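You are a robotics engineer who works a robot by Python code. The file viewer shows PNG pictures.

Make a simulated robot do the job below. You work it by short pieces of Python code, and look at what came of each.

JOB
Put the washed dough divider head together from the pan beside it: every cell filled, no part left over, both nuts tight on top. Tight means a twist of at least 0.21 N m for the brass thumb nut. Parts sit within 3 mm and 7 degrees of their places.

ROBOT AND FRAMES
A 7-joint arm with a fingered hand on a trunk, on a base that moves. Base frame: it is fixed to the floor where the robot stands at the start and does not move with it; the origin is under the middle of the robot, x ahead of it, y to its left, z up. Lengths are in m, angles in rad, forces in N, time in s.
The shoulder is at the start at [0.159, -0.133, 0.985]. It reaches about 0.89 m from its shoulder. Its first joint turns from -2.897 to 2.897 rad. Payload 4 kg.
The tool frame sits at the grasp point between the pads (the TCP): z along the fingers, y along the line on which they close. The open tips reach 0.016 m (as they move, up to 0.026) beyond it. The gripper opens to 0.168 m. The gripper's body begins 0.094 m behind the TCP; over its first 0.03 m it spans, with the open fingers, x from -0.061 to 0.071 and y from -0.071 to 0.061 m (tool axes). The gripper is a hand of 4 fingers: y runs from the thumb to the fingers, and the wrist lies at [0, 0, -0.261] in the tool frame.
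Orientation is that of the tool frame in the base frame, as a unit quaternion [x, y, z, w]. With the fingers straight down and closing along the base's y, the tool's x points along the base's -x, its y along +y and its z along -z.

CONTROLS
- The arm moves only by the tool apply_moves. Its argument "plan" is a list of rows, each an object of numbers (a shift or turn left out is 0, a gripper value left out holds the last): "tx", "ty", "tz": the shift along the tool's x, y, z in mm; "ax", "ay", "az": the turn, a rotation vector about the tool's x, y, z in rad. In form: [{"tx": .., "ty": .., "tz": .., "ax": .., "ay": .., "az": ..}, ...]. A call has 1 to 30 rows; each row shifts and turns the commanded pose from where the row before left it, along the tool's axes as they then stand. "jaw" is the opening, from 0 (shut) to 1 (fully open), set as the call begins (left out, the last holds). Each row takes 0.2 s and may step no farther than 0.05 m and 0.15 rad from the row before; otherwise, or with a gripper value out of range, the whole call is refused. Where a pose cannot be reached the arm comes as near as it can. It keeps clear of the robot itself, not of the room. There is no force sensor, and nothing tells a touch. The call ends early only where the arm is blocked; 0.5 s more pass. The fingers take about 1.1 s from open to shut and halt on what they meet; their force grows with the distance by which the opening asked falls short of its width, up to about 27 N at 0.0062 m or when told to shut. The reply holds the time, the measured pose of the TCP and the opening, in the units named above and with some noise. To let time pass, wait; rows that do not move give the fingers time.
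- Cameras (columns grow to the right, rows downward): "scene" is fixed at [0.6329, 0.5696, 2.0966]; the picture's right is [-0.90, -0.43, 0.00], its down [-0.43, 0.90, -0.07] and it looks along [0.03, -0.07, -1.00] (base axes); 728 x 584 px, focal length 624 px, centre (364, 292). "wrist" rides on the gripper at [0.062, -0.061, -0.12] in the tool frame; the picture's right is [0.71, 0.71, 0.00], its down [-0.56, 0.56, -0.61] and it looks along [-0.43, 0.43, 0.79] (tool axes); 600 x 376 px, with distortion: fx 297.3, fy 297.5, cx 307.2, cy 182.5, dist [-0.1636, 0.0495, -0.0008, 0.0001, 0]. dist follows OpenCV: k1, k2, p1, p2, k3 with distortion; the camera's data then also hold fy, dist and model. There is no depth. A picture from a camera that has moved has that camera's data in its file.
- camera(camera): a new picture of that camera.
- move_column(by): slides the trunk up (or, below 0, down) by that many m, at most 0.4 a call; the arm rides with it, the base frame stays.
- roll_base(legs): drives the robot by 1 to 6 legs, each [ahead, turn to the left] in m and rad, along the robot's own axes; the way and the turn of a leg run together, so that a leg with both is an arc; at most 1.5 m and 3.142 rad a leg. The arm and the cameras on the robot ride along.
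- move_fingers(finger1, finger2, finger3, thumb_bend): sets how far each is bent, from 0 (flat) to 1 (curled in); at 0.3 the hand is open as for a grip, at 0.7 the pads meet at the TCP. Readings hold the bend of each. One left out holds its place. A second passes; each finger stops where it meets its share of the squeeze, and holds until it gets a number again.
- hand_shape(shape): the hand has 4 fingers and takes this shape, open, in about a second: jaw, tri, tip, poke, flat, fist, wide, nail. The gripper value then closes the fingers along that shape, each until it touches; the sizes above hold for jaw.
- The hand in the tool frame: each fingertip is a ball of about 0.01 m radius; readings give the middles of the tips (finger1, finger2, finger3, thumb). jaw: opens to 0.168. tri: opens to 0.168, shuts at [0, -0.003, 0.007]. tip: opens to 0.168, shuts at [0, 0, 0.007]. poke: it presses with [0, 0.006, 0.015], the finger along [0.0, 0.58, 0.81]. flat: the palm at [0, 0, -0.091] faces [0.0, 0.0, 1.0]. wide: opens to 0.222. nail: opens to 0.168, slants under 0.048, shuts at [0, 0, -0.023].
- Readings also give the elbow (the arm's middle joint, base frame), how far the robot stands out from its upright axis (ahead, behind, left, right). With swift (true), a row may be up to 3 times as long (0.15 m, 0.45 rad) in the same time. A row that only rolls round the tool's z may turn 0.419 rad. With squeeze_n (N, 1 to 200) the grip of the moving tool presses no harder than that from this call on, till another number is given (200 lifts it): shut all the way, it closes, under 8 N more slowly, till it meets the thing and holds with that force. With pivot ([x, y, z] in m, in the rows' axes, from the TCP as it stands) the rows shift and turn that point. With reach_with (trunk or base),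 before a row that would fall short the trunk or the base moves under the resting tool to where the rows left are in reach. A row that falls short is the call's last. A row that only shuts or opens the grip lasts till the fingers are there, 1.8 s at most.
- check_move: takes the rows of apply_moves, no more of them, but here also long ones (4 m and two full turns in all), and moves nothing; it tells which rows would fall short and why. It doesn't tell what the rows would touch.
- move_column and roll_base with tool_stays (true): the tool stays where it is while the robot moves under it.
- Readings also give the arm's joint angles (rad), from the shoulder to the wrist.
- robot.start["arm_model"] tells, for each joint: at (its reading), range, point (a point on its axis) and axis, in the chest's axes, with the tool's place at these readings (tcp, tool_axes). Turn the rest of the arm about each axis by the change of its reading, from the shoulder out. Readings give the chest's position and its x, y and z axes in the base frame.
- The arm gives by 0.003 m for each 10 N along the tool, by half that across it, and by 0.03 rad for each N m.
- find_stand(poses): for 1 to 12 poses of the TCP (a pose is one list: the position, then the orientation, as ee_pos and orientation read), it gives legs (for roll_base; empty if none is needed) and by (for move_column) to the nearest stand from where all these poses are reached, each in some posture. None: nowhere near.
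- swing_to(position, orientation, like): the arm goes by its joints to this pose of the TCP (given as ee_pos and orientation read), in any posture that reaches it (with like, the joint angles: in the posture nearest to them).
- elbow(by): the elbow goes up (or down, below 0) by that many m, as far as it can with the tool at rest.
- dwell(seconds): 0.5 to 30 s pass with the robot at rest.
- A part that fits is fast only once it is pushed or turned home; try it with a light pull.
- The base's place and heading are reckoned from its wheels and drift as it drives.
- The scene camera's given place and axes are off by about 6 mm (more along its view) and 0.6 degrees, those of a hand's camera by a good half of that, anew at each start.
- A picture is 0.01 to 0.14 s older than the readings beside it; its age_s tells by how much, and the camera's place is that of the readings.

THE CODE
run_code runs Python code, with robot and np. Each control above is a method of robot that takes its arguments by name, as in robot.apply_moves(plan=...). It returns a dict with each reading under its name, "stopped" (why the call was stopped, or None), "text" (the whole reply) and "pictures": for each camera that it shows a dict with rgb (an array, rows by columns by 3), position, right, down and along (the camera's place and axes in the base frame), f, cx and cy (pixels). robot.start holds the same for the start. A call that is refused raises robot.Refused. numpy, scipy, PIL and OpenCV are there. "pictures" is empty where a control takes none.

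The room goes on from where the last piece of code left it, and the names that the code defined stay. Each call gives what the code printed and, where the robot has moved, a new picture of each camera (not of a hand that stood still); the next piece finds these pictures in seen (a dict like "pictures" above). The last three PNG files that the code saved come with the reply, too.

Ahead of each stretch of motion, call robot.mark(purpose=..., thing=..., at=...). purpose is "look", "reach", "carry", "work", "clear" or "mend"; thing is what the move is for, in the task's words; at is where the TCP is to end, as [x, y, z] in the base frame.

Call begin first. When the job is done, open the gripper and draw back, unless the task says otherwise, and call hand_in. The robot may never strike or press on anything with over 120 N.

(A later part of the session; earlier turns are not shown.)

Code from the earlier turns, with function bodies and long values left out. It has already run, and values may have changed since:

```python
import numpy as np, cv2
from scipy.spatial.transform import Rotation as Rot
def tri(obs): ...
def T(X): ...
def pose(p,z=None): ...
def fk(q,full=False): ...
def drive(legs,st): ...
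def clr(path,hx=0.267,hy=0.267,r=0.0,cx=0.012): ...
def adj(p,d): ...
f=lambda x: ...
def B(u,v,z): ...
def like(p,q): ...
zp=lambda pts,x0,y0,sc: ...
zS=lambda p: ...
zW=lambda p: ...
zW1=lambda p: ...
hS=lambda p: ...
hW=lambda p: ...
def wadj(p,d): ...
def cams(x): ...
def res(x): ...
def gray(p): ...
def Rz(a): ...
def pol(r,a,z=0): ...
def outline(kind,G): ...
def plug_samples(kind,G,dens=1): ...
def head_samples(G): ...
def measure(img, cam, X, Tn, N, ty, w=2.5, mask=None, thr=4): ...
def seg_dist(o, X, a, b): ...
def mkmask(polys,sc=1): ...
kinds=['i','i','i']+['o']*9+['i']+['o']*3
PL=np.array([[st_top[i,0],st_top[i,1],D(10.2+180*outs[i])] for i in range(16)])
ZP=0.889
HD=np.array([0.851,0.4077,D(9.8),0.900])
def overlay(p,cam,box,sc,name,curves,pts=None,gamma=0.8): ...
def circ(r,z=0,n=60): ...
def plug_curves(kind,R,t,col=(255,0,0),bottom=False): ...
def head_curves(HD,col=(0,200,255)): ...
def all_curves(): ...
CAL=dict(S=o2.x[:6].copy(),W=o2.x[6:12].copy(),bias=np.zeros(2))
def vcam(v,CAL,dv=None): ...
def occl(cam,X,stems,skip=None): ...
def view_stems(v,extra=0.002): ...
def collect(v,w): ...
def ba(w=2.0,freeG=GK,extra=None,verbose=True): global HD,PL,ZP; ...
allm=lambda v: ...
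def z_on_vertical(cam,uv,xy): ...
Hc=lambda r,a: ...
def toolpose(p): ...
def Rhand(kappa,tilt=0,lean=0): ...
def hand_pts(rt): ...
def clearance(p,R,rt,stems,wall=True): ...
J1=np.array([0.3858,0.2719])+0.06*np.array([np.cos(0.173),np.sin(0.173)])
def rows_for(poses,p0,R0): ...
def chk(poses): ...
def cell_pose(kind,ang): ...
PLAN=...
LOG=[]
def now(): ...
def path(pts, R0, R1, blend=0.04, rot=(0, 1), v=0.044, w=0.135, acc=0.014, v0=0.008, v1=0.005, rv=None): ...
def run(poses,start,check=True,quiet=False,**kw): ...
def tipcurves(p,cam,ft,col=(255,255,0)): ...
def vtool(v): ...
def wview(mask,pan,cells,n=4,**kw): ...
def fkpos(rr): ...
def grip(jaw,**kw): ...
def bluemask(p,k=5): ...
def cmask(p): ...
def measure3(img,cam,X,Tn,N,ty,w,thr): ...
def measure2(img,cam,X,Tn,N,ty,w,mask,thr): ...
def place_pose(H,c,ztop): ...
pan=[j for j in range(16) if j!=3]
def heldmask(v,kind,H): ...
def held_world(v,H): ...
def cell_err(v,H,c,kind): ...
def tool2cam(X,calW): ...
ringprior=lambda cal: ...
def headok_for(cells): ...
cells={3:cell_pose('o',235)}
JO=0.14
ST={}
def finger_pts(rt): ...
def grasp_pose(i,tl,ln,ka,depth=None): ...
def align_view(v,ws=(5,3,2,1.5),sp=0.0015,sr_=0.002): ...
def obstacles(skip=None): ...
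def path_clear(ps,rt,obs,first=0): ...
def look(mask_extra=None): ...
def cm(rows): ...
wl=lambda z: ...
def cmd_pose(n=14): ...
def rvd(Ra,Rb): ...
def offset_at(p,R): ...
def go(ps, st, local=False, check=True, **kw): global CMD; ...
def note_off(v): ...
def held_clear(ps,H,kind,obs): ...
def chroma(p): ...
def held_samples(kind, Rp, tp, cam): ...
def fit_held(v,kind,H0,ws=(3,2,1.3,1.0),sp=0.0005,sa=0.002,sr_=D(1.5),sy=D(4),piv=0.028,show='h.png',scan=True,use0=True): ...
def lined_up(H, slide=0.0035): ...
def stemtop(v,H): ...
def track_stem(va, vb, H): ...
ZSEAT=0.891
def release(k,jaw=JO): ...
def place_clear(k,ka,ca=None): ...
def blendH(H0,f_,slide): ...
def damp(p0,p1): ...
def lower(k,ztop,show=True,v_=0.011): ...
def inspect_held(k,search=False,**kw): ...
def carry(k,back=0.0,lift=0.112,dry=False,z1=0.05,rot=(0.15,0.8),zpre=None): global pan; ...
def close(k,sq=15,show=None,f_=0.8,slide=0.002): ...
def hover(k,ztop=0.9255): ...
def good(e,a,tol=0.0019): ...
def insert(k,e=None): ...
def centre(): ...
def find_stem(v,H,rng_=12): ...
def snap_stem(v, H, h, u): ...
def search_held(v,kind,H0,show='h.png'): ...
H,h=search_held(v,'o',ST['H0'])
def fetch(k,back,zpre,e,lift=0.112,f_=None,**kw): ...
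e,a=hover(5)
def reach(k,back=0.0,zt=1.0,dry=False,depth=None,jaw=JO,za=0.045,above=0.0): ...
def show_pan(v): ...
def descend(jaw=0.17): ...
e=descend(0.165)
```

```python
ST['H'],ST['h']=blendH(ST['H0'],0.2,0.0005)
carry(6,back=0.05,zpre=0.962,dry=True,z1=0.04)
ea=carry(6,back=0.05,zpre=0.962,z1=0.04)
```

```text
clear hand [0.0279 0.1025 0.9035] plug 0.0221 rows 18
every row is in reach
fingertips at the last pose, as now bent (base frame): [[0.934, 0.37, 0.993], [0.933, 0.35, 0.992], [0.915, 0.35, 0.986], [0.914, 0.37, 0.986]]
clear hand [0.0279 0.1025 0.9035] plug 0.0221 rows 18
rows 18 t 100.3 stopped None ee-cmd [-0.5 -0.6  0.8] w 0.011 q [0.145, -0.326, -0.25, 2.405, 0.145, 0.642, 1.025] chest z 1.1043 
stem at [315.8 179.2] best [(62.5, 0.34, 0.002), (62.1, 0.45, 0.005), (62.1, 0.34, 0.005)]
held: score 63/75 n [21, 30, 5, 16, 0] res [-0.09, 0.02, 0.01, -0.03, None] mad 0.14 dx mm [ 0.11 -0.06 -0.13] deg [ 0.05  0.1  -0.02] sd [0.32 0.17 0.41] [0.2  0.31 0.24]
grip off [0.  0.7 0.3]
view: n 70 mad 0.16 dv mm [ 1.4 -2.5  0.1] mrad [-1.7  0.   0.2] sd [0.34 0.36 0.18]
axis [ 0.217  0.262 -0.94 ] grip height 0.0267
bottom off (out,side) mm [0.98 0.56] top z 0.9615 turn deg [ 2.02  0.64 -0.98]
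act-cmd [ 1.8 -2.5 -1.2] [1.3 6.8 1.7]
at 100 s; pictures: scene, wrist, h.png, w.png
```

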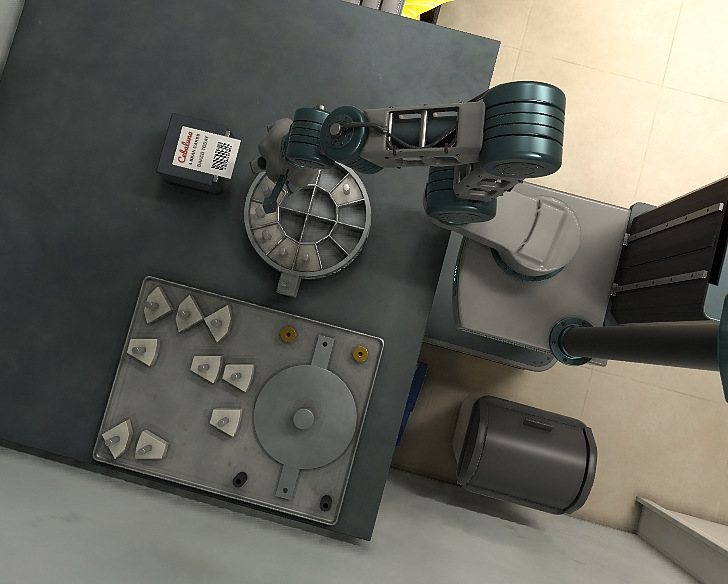

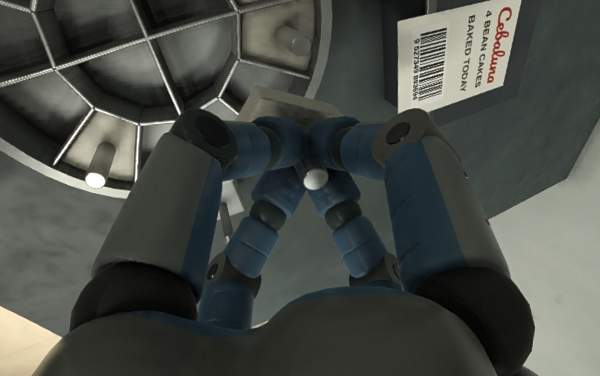

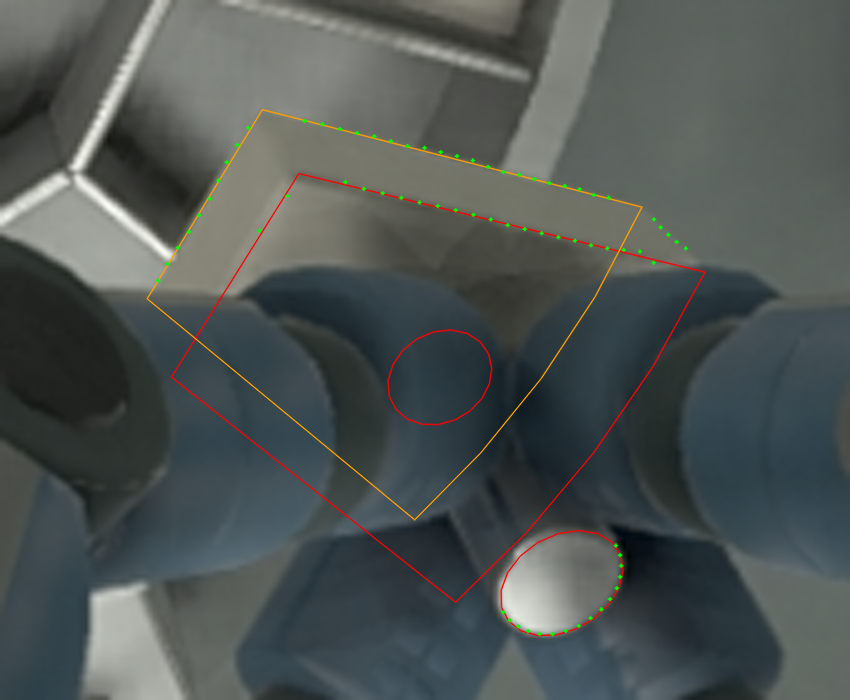

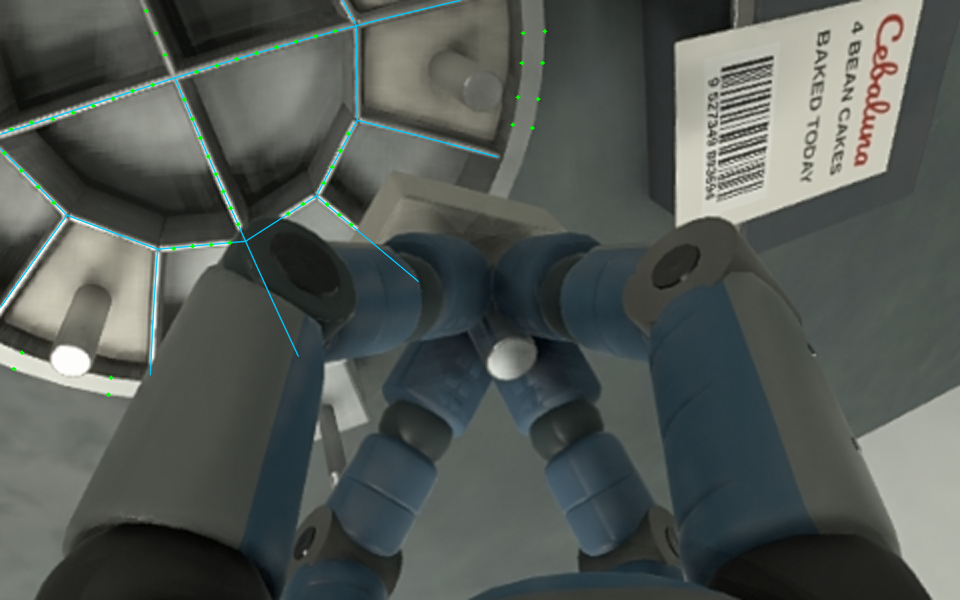

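```python
e,a=hover(6)
if good(e,a): ok=insert(6,e)
```

```text
clear hand [0.0261 0.5304 0.9378] plug 0.0187
rows 4 t 101.6 stopped None ee-cmd [ 1.2  0.5 -1.5] w 0.0116 q [0.119, -0.328, -0.147, 2.459, 0.169, 0.503, 1.028] chest z 1.1042 
held: score 55/75 n [16, 28, 5, 16, 0] res [-0.14, 0.06, 0.3, -0.01, None] mad 0.15 dx mm [-0.09 -0.1   0.19] deg [ 0.02 -0.16 -0.29] sd [0.22 0.13 0.29] [0.17 0.27 0.29]
view: n 53 mad 0.13 dv mm [ 2.3 -1.7 -0.7] mrad [-2.7 -0.2 -1. ] sd [0.29 0.26 0.17]
axis [ 0.216  0.259 -0.941] grip height 0.0265
bottom off (out,side) mm [-0.19  1.51] top z 0.9241 turn deg [ 0.1  -0.4  -0.38]
act-cmd [ 2.3 -1.  -2.8] [-0.   2.6  0.1]
rows 3 t 102.7 stopped None ee-cmd [-0.4  1.3 -1.9] w 0.0117 q [0.12, -0.326, -0.117, 2.477, 0.159, 0.457, 1.026] chest z 1.1042 
view: n 44 mad 0.18 dv mm [ 0.7 -1.4 -1. ] mrad [-2.5  0.2 -0.8] sd [0.29 0.27 0.18]
bottom off (out,side) mm [-0.59  0.71] top z 0.9126 turn deg [-0.   -0.21  0.16]
stem top moved px [0. 0.]
act-cmd [ 1.9 -0.6 -2.7] [-2.2 -0.4  2.8]
rows 4 t 104.0 stopped None ee-cmd [0.7 2.3 0. ] w 0.0111 q [0.119, -0.321, -0.052, 2.501, 0.154, 0.368, 1.038] chest z 1.1042 
view: n 38 mad 0.10 dv mm [ 2.1 -0.8 -1. ] mrad [-1.4  0.  -1.3] sd [0.24 0.25 0.16]
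bottom off (out,side) mm [-0.41  0.94] top z 0.8923 turn deg [ 0.05 -0.2   0.12]
stem top moved px [-0.3 -0.7]
act-cmd [ 2.1 -0.2 -1.1] [-1.3 -0.8  2.2]
t 105.0 w 0.0255 tips [[0.0212, 0.0003, 0.0071], [-0.0005, 0.0227, 0.0068], [-0.0209, -0.0006, 0.0058], [-0.0007, -0.0212, 0.0059]] bend [0.65, 0.64, 0.65, 0.64] None
view: n 33 mad 0.13 dv mm [ 2.  -0.9 -0.9] mrad [-0.9 -0.3 -0.9] sd [0.26 0.26 0.16]
act-cmd [ 2.1  0.  -1.1] [-0.4 -1.5  3.9]
at 105 s; pictures: scene, wrist, w.png, h.png, r.png
```

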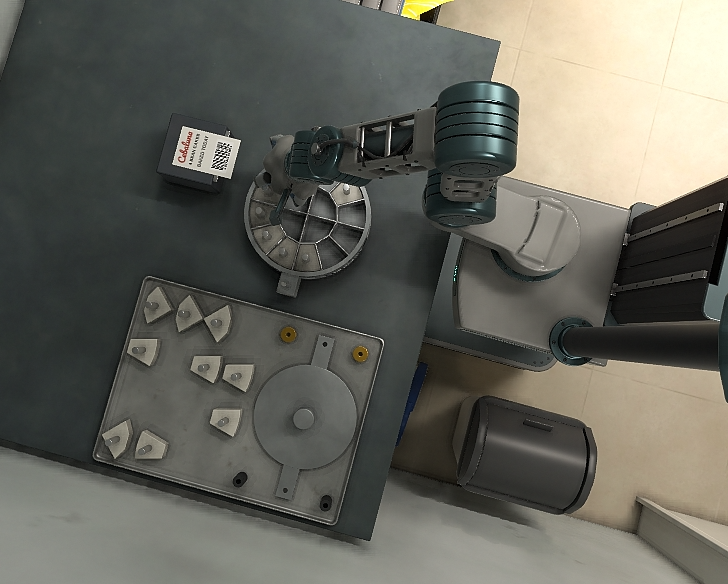

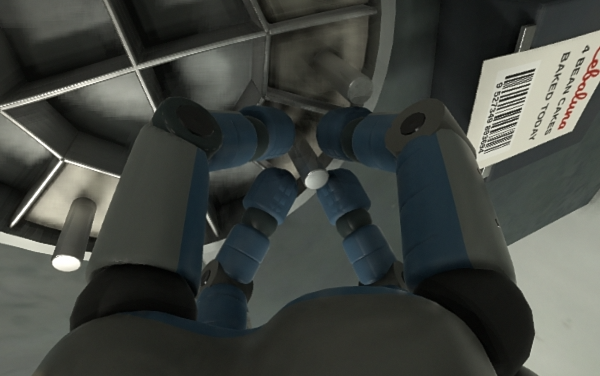

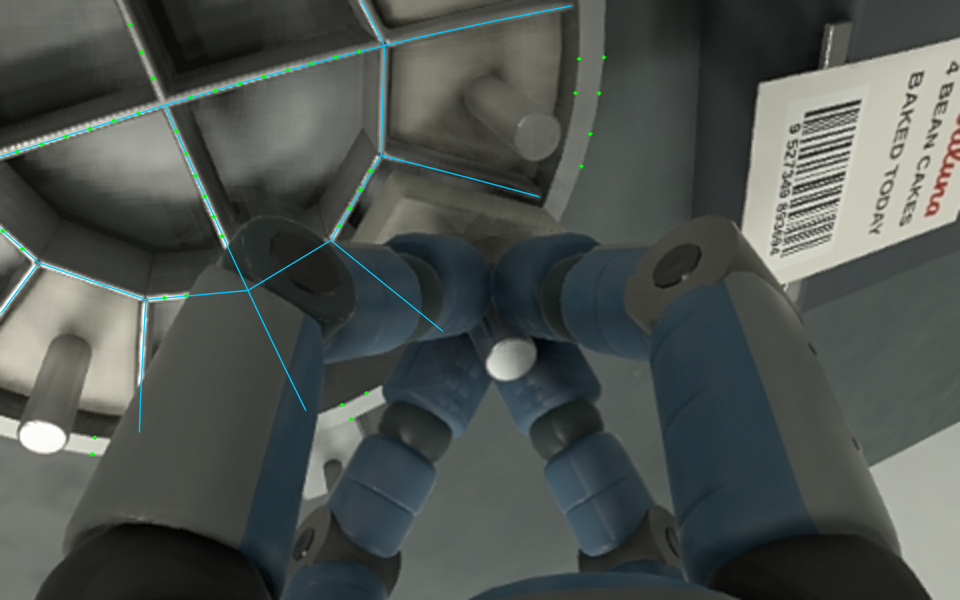

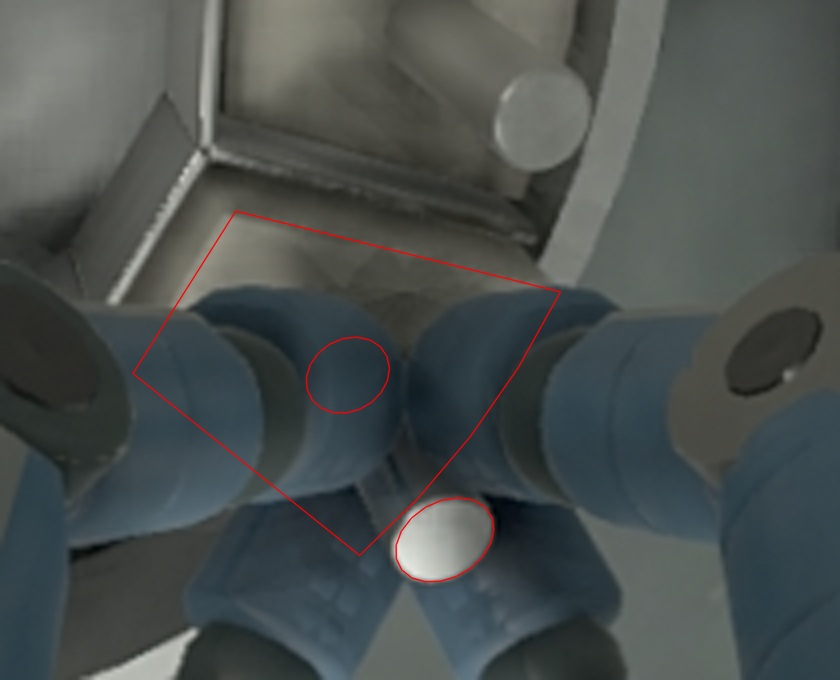

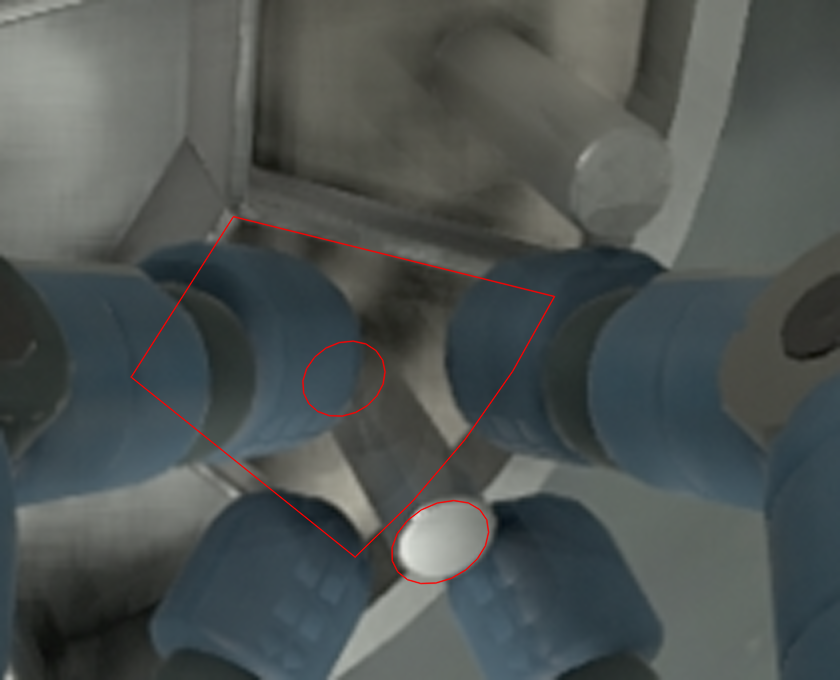

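```python
reach(7,back=0.04,above=0.03,dry=True)
e=reach(7,back=0.04,above=0.03)
if np.linalg.norm(e[:2])<0.005:
    e=descend(0.165)
    if np.linalg.norm(e[:2])<0.003: close(7,show='c.png')
print(LOG[-1]['stands out'])
```

```text
clear [0.011  0.029  0.9211] rows 19
every row is in reach
fingertips at the last pose, as now bent (base frame): [[0.928, 0.963, 0.917], [0.953, 0.945, 0.917], [0.936, 0.923, 0.904], [0.911, 0.941, 0.903]]
clear [0.011  0.029  0.9211] rows 19
rows 19 t 109.3 stopped None ee-cmd [2.  1.1 0.7] w 0.0255 q [-0.63, -0.178, 1.077, 0.686, 0.042, 0.902, 0.801] chest z 1.1046 
view: n 54 mad 0.21 dv mm [-1.2 -2.4 -0.6] mrad [-2.5  0.9 -4.3] sd [0.33 0.23 0.23]
act-cmd [ 1.8 -1.9 -1.1] [-4.1  2.9 -2.6]
off target mm [ 2.5 -0.6 -0.3] deg [-0.22  0.12 -0.12]
rows 4 t 110.6 stopped None ee-cmd [ 0.9  1.6 -0.2] w 0.0291 q [-0.609, -0.209, 1.087, 0.773, 0.042, 0.791, 0.815] chest z 1.1046 
view: n 24 mad 0.19 dv mm [-0.8 -0.7 -0.8] mrad [ 0.2 -0.7 -2.4] sd [0.3  0.3  0.32]
off target mm [-0.4  1.1  0.1]
act-cmd [ 0.5 -0.6 -1. ] [ 5.   0.3 -4.2]
t 112.0 w 0.0123 tips [[0.0146, 0.0001, 0.0062], [0.0003, 0.0149, 0.007], [-0.014, 0.0, 0.0053], [0.0003, -0.0133, 0.006]] bend [0.68, 0.68, 0.68, 0.67] None
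view: n 18 mad 0.14 dv mm [-0.9 -0.8 -0.3] mrad [-0.3  0.3 -0.2] sd [0.32 0.35 0.61]
ring - stem mm [-0.4  0.9] grip height 0.0256
held: score 33/71 n [15, 8, 0, 16, 0] res [0.02, 0.11, None, 0.12, None] mad 0.13 dx mm [ 0.19 -0.31  0.53] deg [1.2  2.57 0.72] sd [0.52 0.14 0.51] [0.35 0.58 0.54]
[0.701, 0.262, 0.617, 0.267]
at 112 s; pictures: scene, wrist, w.png, c.png
```

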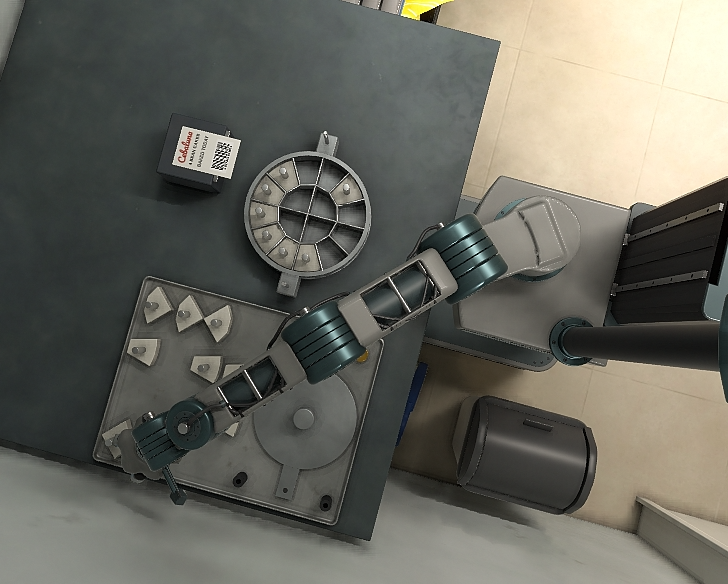

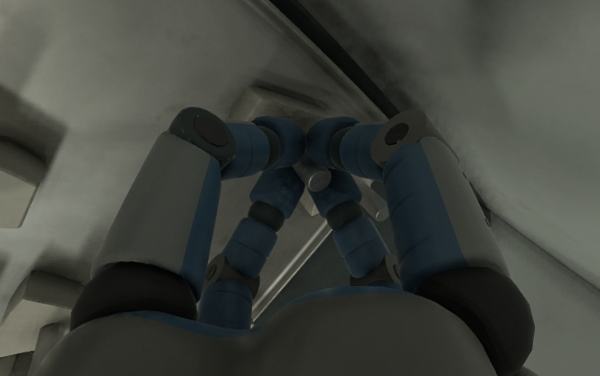

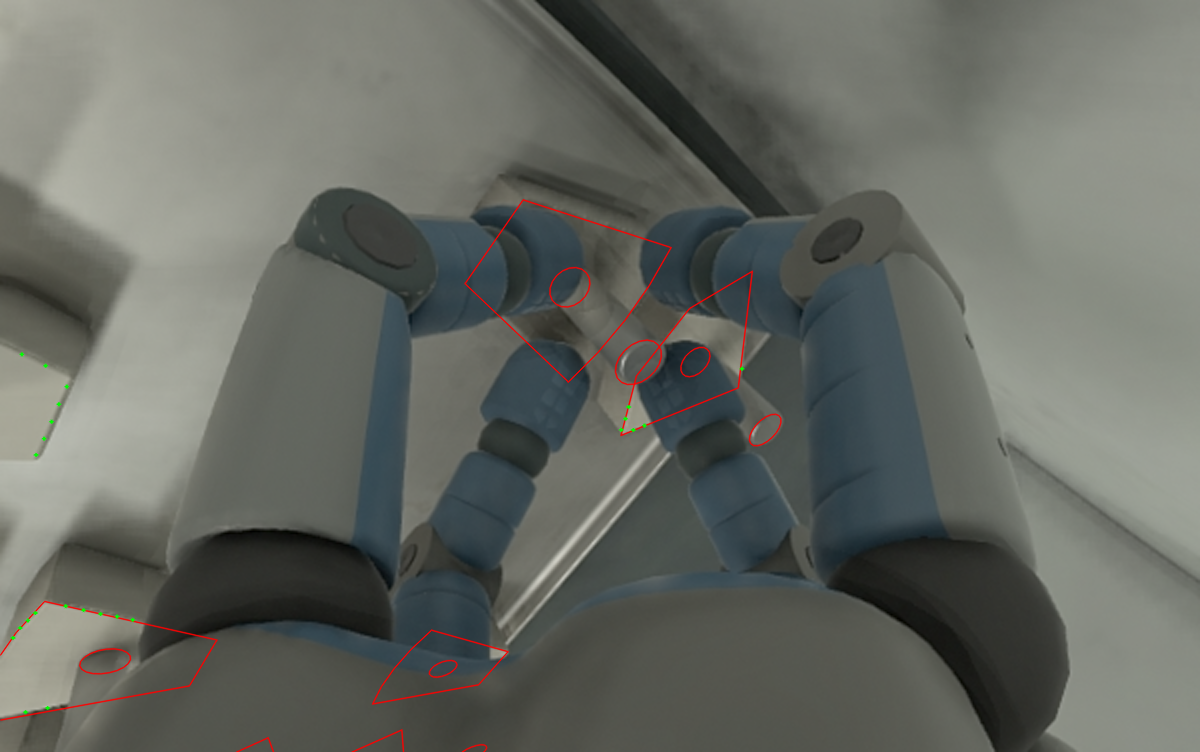

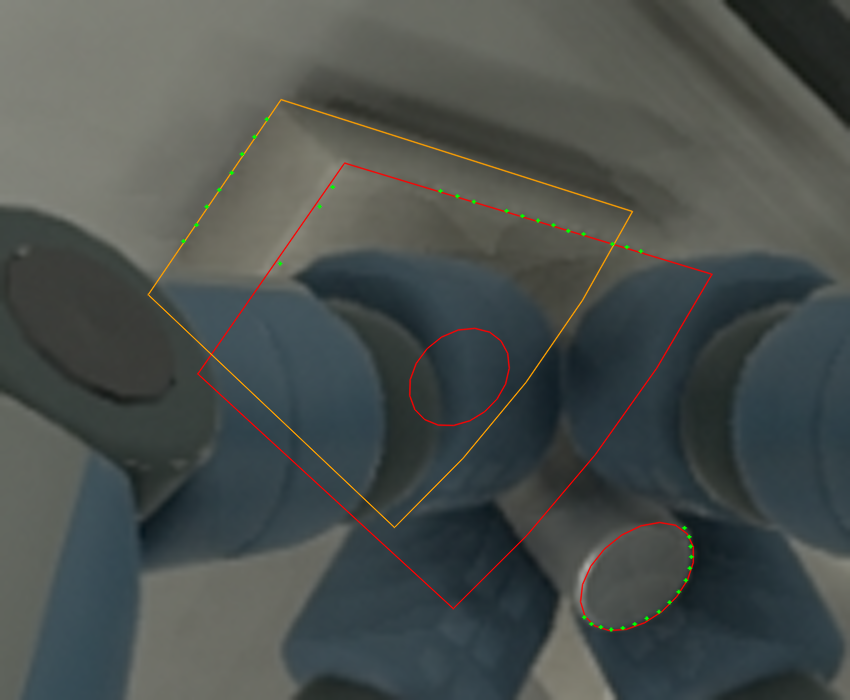

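```python
ST['H'],ST['h']=blendH(ST['H0'],0.23,0.001)
carry(7,back=0.05,zpre=0.962,dry=True,z1=0.04)
ea=carry(7,back=0.05,zpre=0.962,z1=0.04)
```

```text
clear hand [0.0322 0.0289 0.9032] plug 0.0221 rows 21
every row is in reach
fingertips at the last pose, as now bent (base frame): [[0.902, 0.336, 0.995], [0.894, 0.318, 0.994], [0.877, 0.325, 0.987], [0.884, 0.343, 0.987]]
clear hand [0.0322 0.0289 0.9032] plug 0.0221 rows 21
rows 21 t 116.7 stopped None ee-cmd [-1.9 -0.   0.5] w 0.0131 q [0.068, -0.367, -0.379, 2.52, 0.365, 0.707, 1.365] chest z 1.1045 
stem at [317.2 182.5] best [(60.8, 0.2, 0.002), (60.3, 0.1, 0.002), (60.3, 0.2, 0.005)]
held: score 61/73 n [22, 30, 4, 16, 0] res [-0.0, 0.0, -0.03, -0.02, None] mad 0.13 dx mm [-0.03  0.02  0.03] deg [-0.01 -0.01  0.02] sd [0.31 0.14 0.37] [0.19 0.34 0.22]
grip off [-0.5  0.2 -0.1]
view: n 64 mad 0.17 dv mm [-0.1 -1.  -0.2] mrad [-1.3  0.6 -1.6] sd [0.33 0.41 0.21]
axis [ 0.251  0.311 -0.917] grip height 0.0248
bottom off (out,side) mm [-2.94 -1.98] top z 0.9655 turn deg [0.94 3.34 1.97]
act-cmd [-0.3 -1.7  0.2] [ 3.1 -1.7  2.1]
at 117 s; pictures: scene, wrist, h.png, w.png
```

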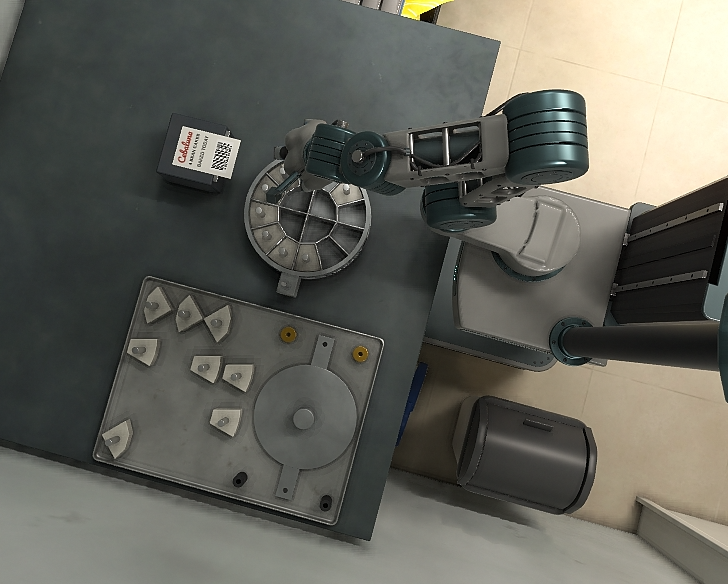

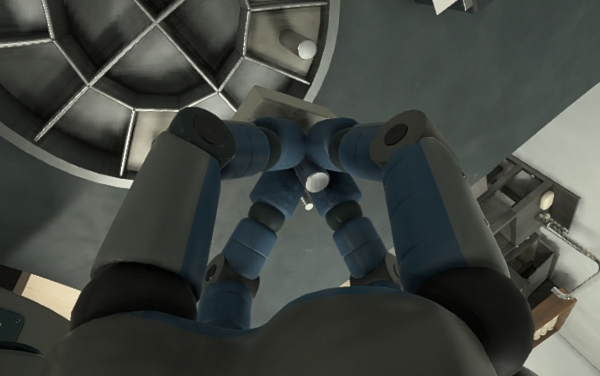

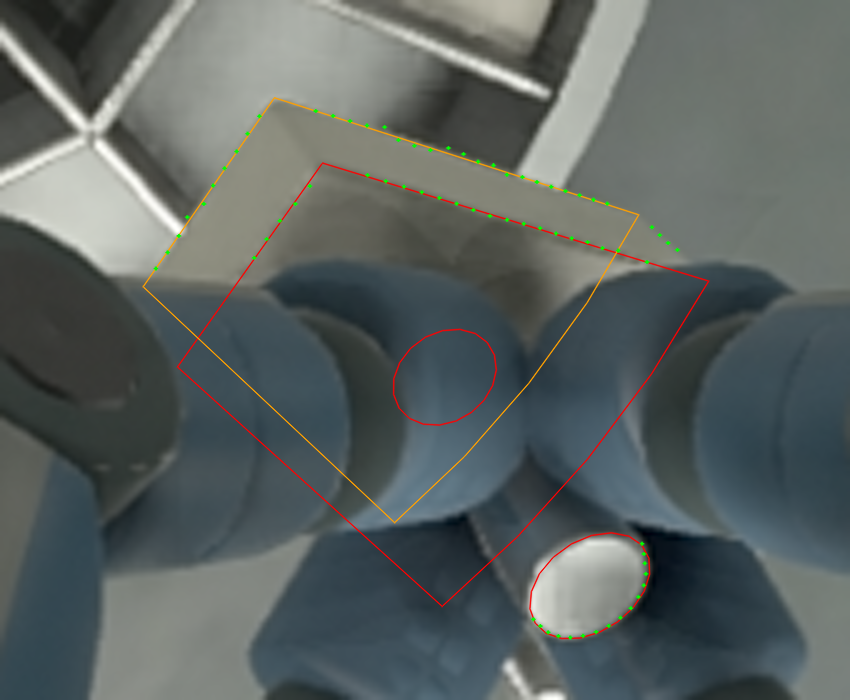

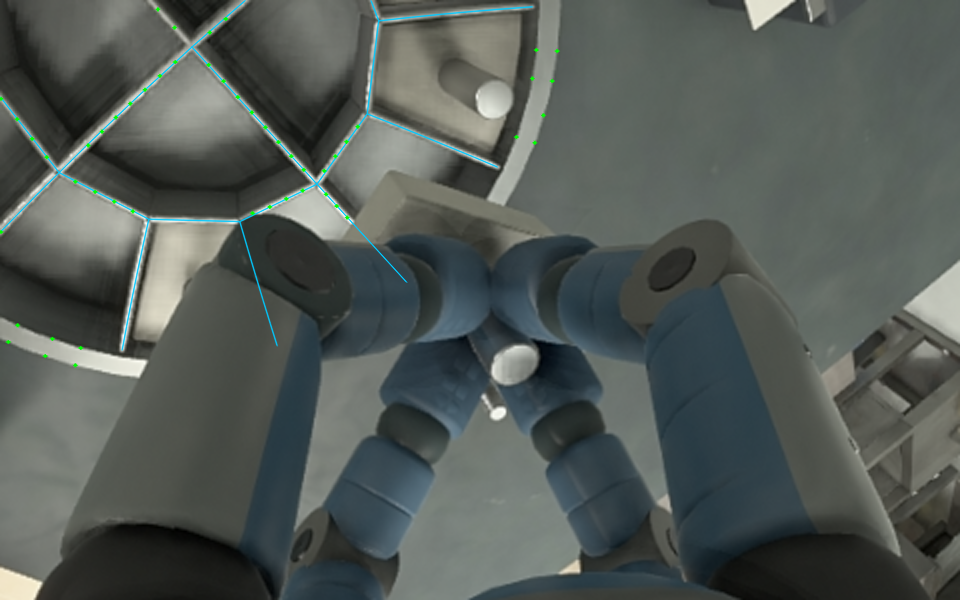

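```python
e,a=hover(7)
if good(e,a): ok=insert(7,e)
```

```text
clear hand [0.0247 0.5438 0.9353] plug 0.0191
rows 5 t 118.1 stopped None ee-cmd [ 0.9  1.6 -0.2] w 0.0131 q [0.106, -0.545, -0.197, 2.56, 0.442, 0.552, 1.531] chest z 1.1044 
held: score 51/73 n [17, 29, 3, 16, 0] res [0.1, -0.02, 0.64, -0.04, None] mad 0.24 dx mm [-0.05 -0.03 -0.01] deg [-0.1  -0.18 -0.66] sd [0.22 0.12 0.28] [0.17 0.31 0.28]
view: n 57 mad 0.16 dv mm [0.  0.1 0.5] mrad [-2.3  0.9 -1.9] sd [0.23 0.29 0.19]
axis [ 0.252  0.308 -0.917] grip height 0.0248
bottom off (out,side) mm [-0.08  1.69] top z 0.9246 turn deg [-0.21 -0.48 -0.72]
act-cmd [ 1.2 -0.5 -0.7] [-2.5 -2.1  1.1]
rows 3 t 119.0 stopped None ee-cmd [-0.8  1.5 -1.3] w 0.0131 q [0.222, -0.719, -0.133, 2.555, 0.431, 0.515, 1.607] chest z 1.1043 
view: n 50 mad 0.17 dv mm [-0.5 -2.4  0.9] mrad [-2.4 -0.  -0.1] sd [0.21 0.26 0.18]
bottom off (out,side) mm [-0.94  0.32] top z 0.9116 turn deg [-0.29  0.06 -0.27]
stem top moved px [-0.3 -0.1]
act-cmd [ 0.7  0.1 -1.6] [-3.6  3.  -3.6]
rows 3 t 119.9 stopped None ee-cmd [-1.2  2.5 -0.9] w 0.0131 q [0.283, -0.808, -0.045, 2.557, 0.419, 0.44, 1.672] chest z 1.1046 
view: n 42 mad 0.12 dv mm [ 0.5 -2.1  0.2] mrad [-1.4  1.5  0.4] sd [0.19 0.23 0.17]
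bottom off (out,side) mm [-0.36  0.44] top z 0.8923 turn deg [-0.2   0.12 -0.21]
stem top moved px [0.5 0.2]
act-cmd [ 1.1 -0.2  0.1] [-2.1  2.  -2.6]
t 121.2 w 0.0235 tips [[0.021, -0.0001, 0.0068], [-0.0001, 0.0212, 0.0054], [-0.0197, -0.0004, 0.0062], [0.0002, -0.0203, 0.0064]] bend [0.65, 0.65, 0.65, 0.64] None
view: n 40 mad 0.12 dv mm [ 1.8 -1.5 -0.3] mrad [-1.3  0.1 -2.1] sd [0.18 0.23 0.17]
act-cmd [ 0.9 -0.3 -1.5] [-2.2  2.7 -1.6]
at 121 s; pictures: scene, wrist, w.png, h.png, r.png
```

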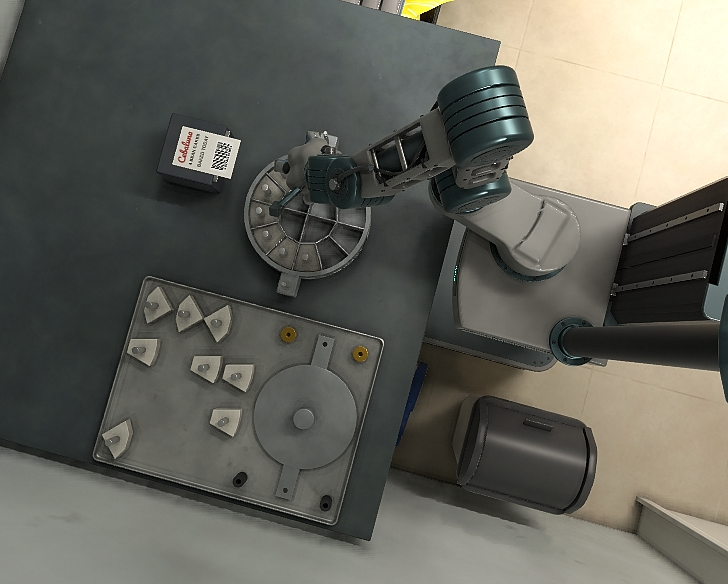

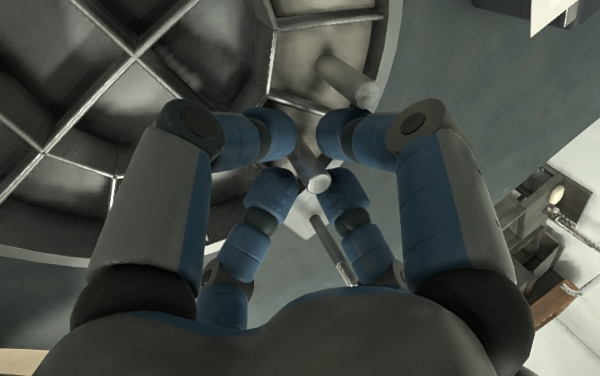

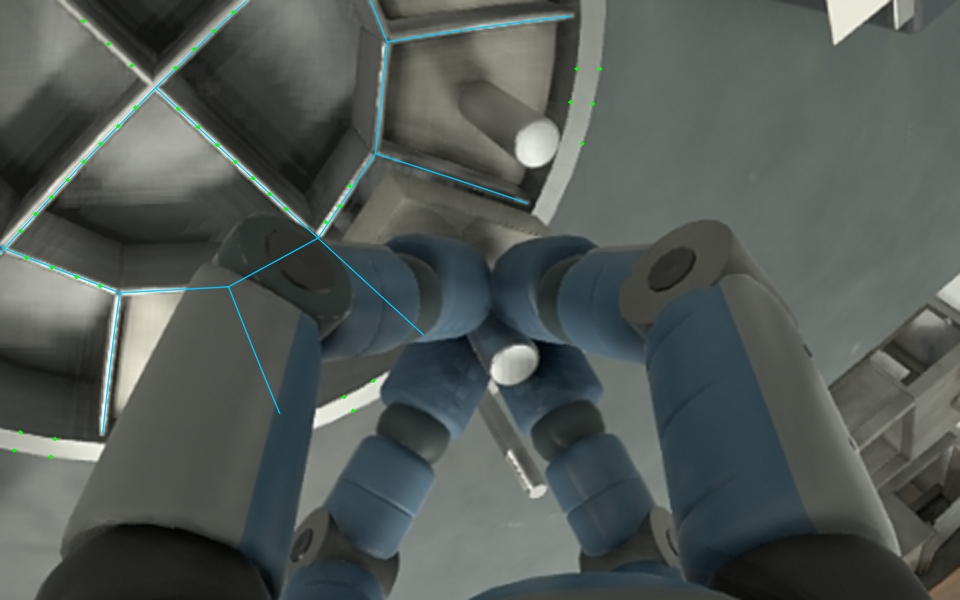

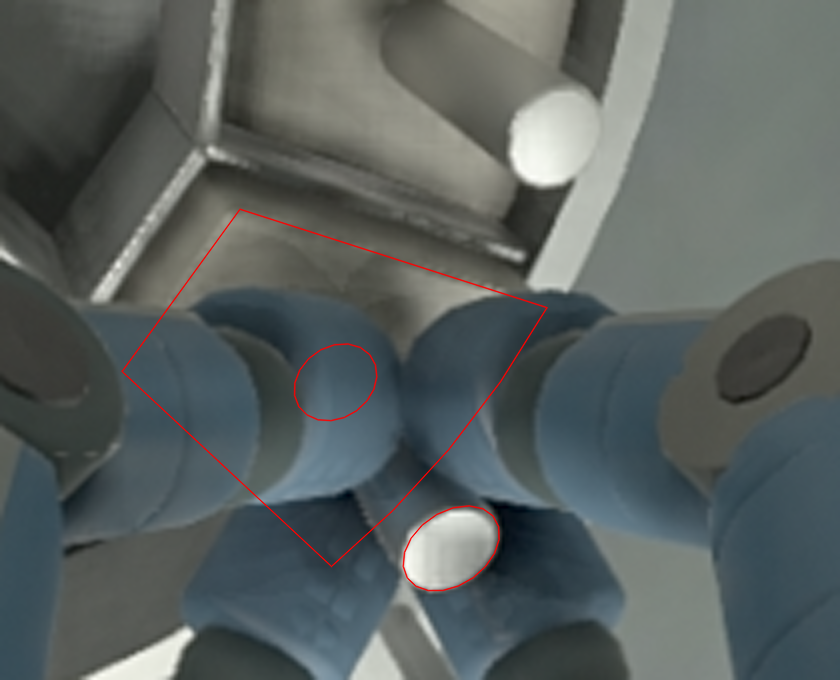

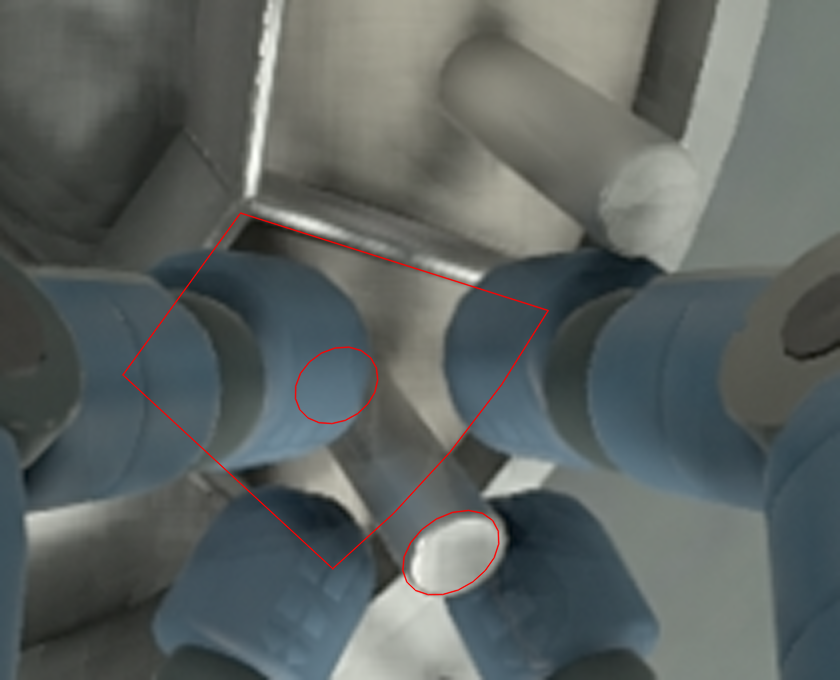

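```python
i=12
for tl in (35,36,37,38):
    g,R=grasp_pose(i,tl,231,141,0.014)
    print(tl,chk([(np.r_[0.85,0.6,1.0],R),(g+[-0.03,-0.035,0.085],R),(g+[0,0,0.04],R),(g,R)]).split('fingertips')[0][:150],np.round(clearance(g,R,0.0235,obstacles(i)),4))
g,R=grasp_pose(i,37,231,141,0.014);H0=(R.T@Rz(PL[i,2]),R.T@(np.r_[PL[i,:2],ZP]-g))
for ca in (145,235,55,-35):
  for f_ in (0.05,0.25):
    H,_=blendH(H0,f_,0);p2,R2=place_pose(H,cell_pose('i',ca),ZSEAT)
    print(ca,f_,np.round(clearance(p2,R2,0.0215,obstacles(i)),4),chk([(np.r_[0.85,0.6,1.0],R),(g,R),(g+[-0.05,-0.05,0.1],R),(0.5*(g+p2)+[0,0,0.1],Rot.from_rotvec(0.5*rvd(R2,R)).as_matrix()@R),(p2+[0,0,0.1],R2),(p2+[0,0,0.05],R2),(p2,R2)]).split('fingertips')[0][:250])
```

```text
35 every row is in reach
 [0.0941 0.0347 0.8897]
36 every row is in reach
 [0.0935 0.0359 0.8895]
37 every row is in reach
 [0.0928 0.0371 0.8893]
38 every row is in reach
 [0.0913 0.0382 0.8891]
145 0.05 [0.0254 0.4483 0.8975] every row is in reach

145 0.25 [0.0259 0.4493 0.8991] every row is in reach

235 0.05 [-0.0109  0.5919  0.8975] every row is in reach

235 0.25 [-0.0095  0.5909  0.8991] every row is in reach

55 0.05 [-0.0109  0.3494  0.8975] every row is in reach

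55 0.25 [-0.0095  0.3787  0.8991] every row is in reach

-35 0.05 [-0.0109  0.5556  0.8975] would fall short: row 5, 6, 7 (row 5: joint 5 at its end (1 is at the shoulder); short by 0.282 m and 1.169 rad; another posture of the arm reaches the last pose; with reach_with the robot looks for a place from which the rows are in reach)

-35 0.25 [-0.0095  0.5544  0.8991] would fall short: row 5, 6, 7 (row 5: joint 5 at its end (1 is at the shoulder); short by 0.237 m and 0.995 rad; another posture of the arm reaches the last pose; with reach_with the robot looks for a place from which the rows are in reach)
at 121 s; pictures: scene, wrist
```

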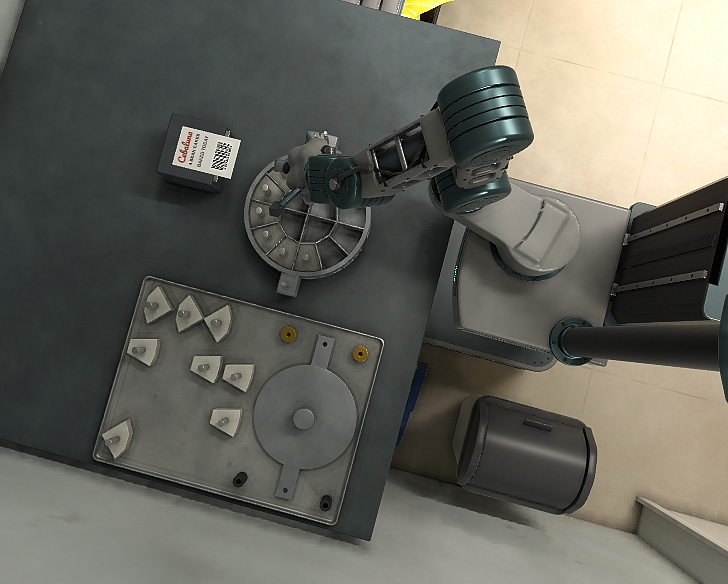

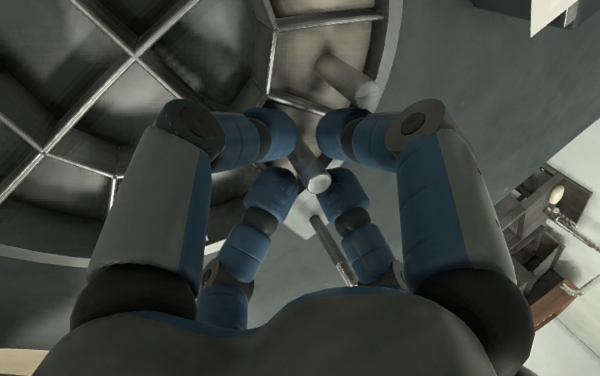

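```python
PLAN[8]=(12,145,36,231,141)
reach(8,back=0.05,above=0.03,dry=True,depth=0.0145)
e=reach(8,back=0.05,above=0.03,depth=0.0145)
if np.linalg.norm(e[:2])<0.005:
    e=descend(0.165)
```

```text
clear [0.0079 0.0359 0.9199] rows 20
every row is in reach
fingertips at the last pose, as now bent (base frame): [[0.989, 0.973, 0.921], [1.013, 0.955, 0.921], [0.997, 0.937, 0.904], [0.975, 0.955, 0.904]]
clear [0.0079 0.0359 0.9199] rows 20
rows 20 t 125.7 stopped None ee-cmd [-1.5  0.2 -1. ] w 0.0246 q [-0.553, -0.208, 1.206, 0.52, 0.03, 0.784, 0.798] chest z 1.1046 
view: n 12 mad 0.09 dv mm [ 0.2 -1.6 -0.5] mrad [-0.5  0.  -0.3] sd [0.8  0.49 1.19]
act-cmd [-1.2 -3.3 -2.7] [2.  1.7 4.8]
off target mm [-1.3 -2.  -1.5] deg [0.13 0.04 0.36]
rows 4 t 126.9 stopped None ee-cmd [ 0.4  0.1 -0.7] w 0.0289 q [-0.574, -0.182, 1.274, 0.49, 0.033, 0.747, 0.799] chest z 1.1046 
view: n 11 mad 0.10 dv mm [-0.7 -2.  -1.2] mrad [-0.6  0.3 -0.2] sd [0.93 0.5  1.18]
off target mm [ 1.4 -0.4  0.2]
act-cmd [ 0.7 -2.8 -2.4] [5.4 1.3 0.1]
at 127 s; pictures: scene, wrist, w.png
```

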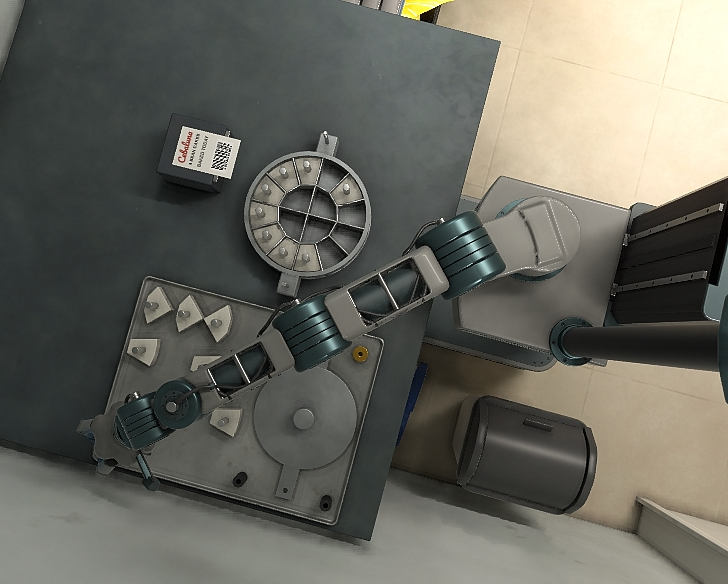

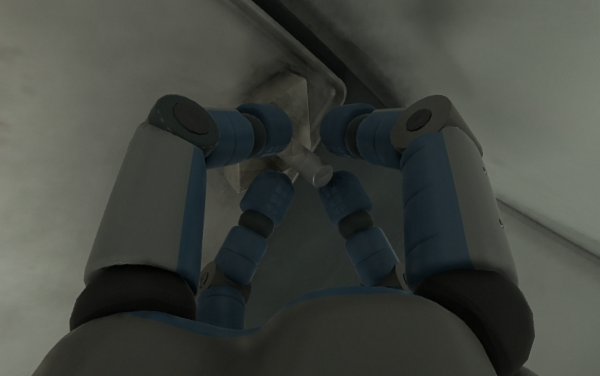

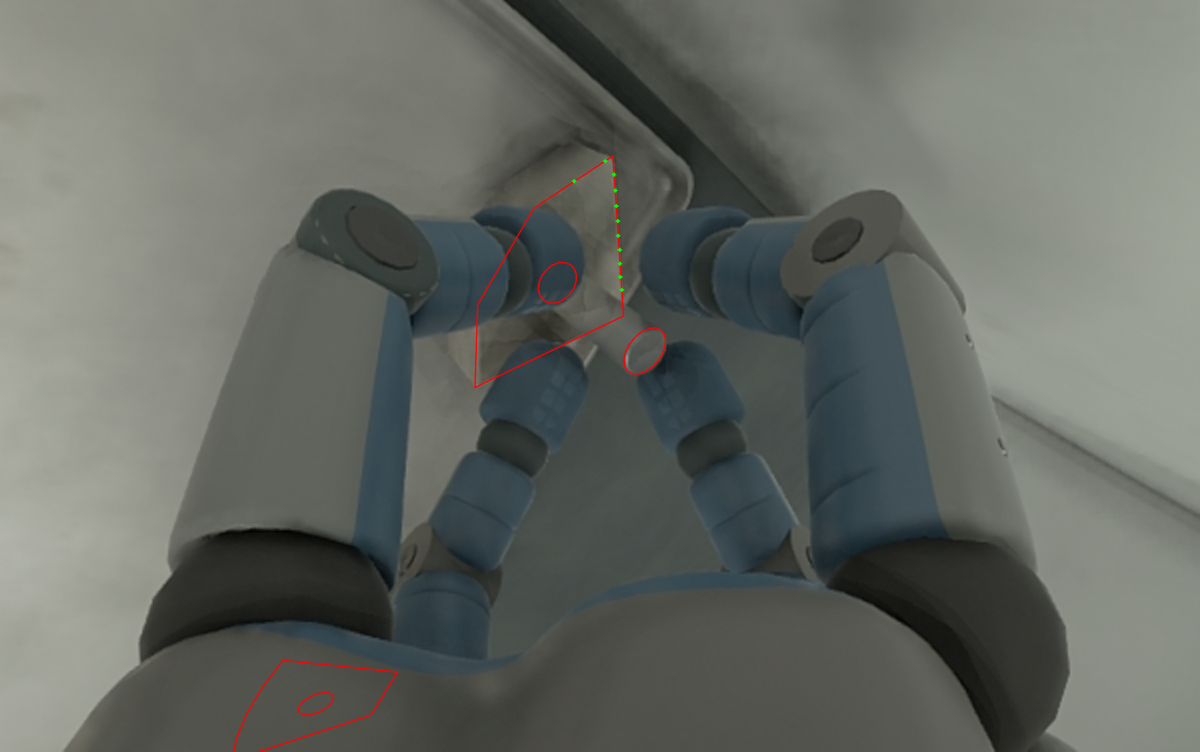

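```python
close(8,show='c.png')
st=vtool(ST['v']);c=cell_pose('i',145);ST['c']=c
robot.mark(purpose='carry',thing='inner plug',at=place_pose(blendH(ST['H0'],0.15,0)[0],c,ZSEAT)[0].round(4).tolist())
go(path([st[0],st[0]+[-0.004,-0.005,0.02]],st[1],st[1],v=0.009,acc=0.005,v0=0.003),st,local=True)
v=wview(None,[j for j in pan if j!=12],cells,n=8);v['dv']=ST['v']['dv'].copy()
H,h=search_held(v,'i',ST['H0']);print(H[0][:,2],h,ST['H0'][0][:,2]);vl=v
```

```text
t 128.2 w 0.0141 tips [[0.0149, -0.0002, 0.005], [-0.0007, 0.0133, 0.0056], [-0.0142, -0.0005, 0.0065], [-0.0003, -0.0149, 0.0057]] bend [0.68, 0.69, 0.68, 0.66] None
NO EDGES
ring - stem mm [ 0.9 -0.3] grip height 0.0261
held: score 27/65 n [11, 0, 3, 16, 3] res [0.08, None, -0.03, 0.08, -0.01] mad 0.12 dx mm [-0.79 -0.07  0.6 ] deg [-2.25  0.33  0.4 ] sd [0.43 0.12 0.36] [0.28 0.59 0.39]
rows 3 t 129.3 stopped None ee-cmd [ 1.3  0.1 -1.5] w 0.0141 q [-0.532, -0.237, 1.189, 0.581, 0.044, 0.742, 0.803] chest z 1.1046 
stem at [320.1 178.6] best [(40.6, 0.14, 0.002), (40.3, 0.14, -0.001), (40.2, 0.06, -0.001)]
held: score 41/64 n [13, 11, 6, 16, 2] res [-0.16, 0.01, -0.03, 0.01, 0.43] mad 0.14 dx mm [-0.01 -0.   -0.01] deg [ 0.02 -0.06 -0.11] sd [0.4  0.1  0.37] [0.24 0.41 0.5 ]
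grip off [-0.3  0.4  0.1]
[ 0.3606  0.3896 -0.8475] 0.02557309596339264 [ 0.4176  0.4151 -0.8082]
at 129 s; pictures: scene, wrist, c.png, h.png
```

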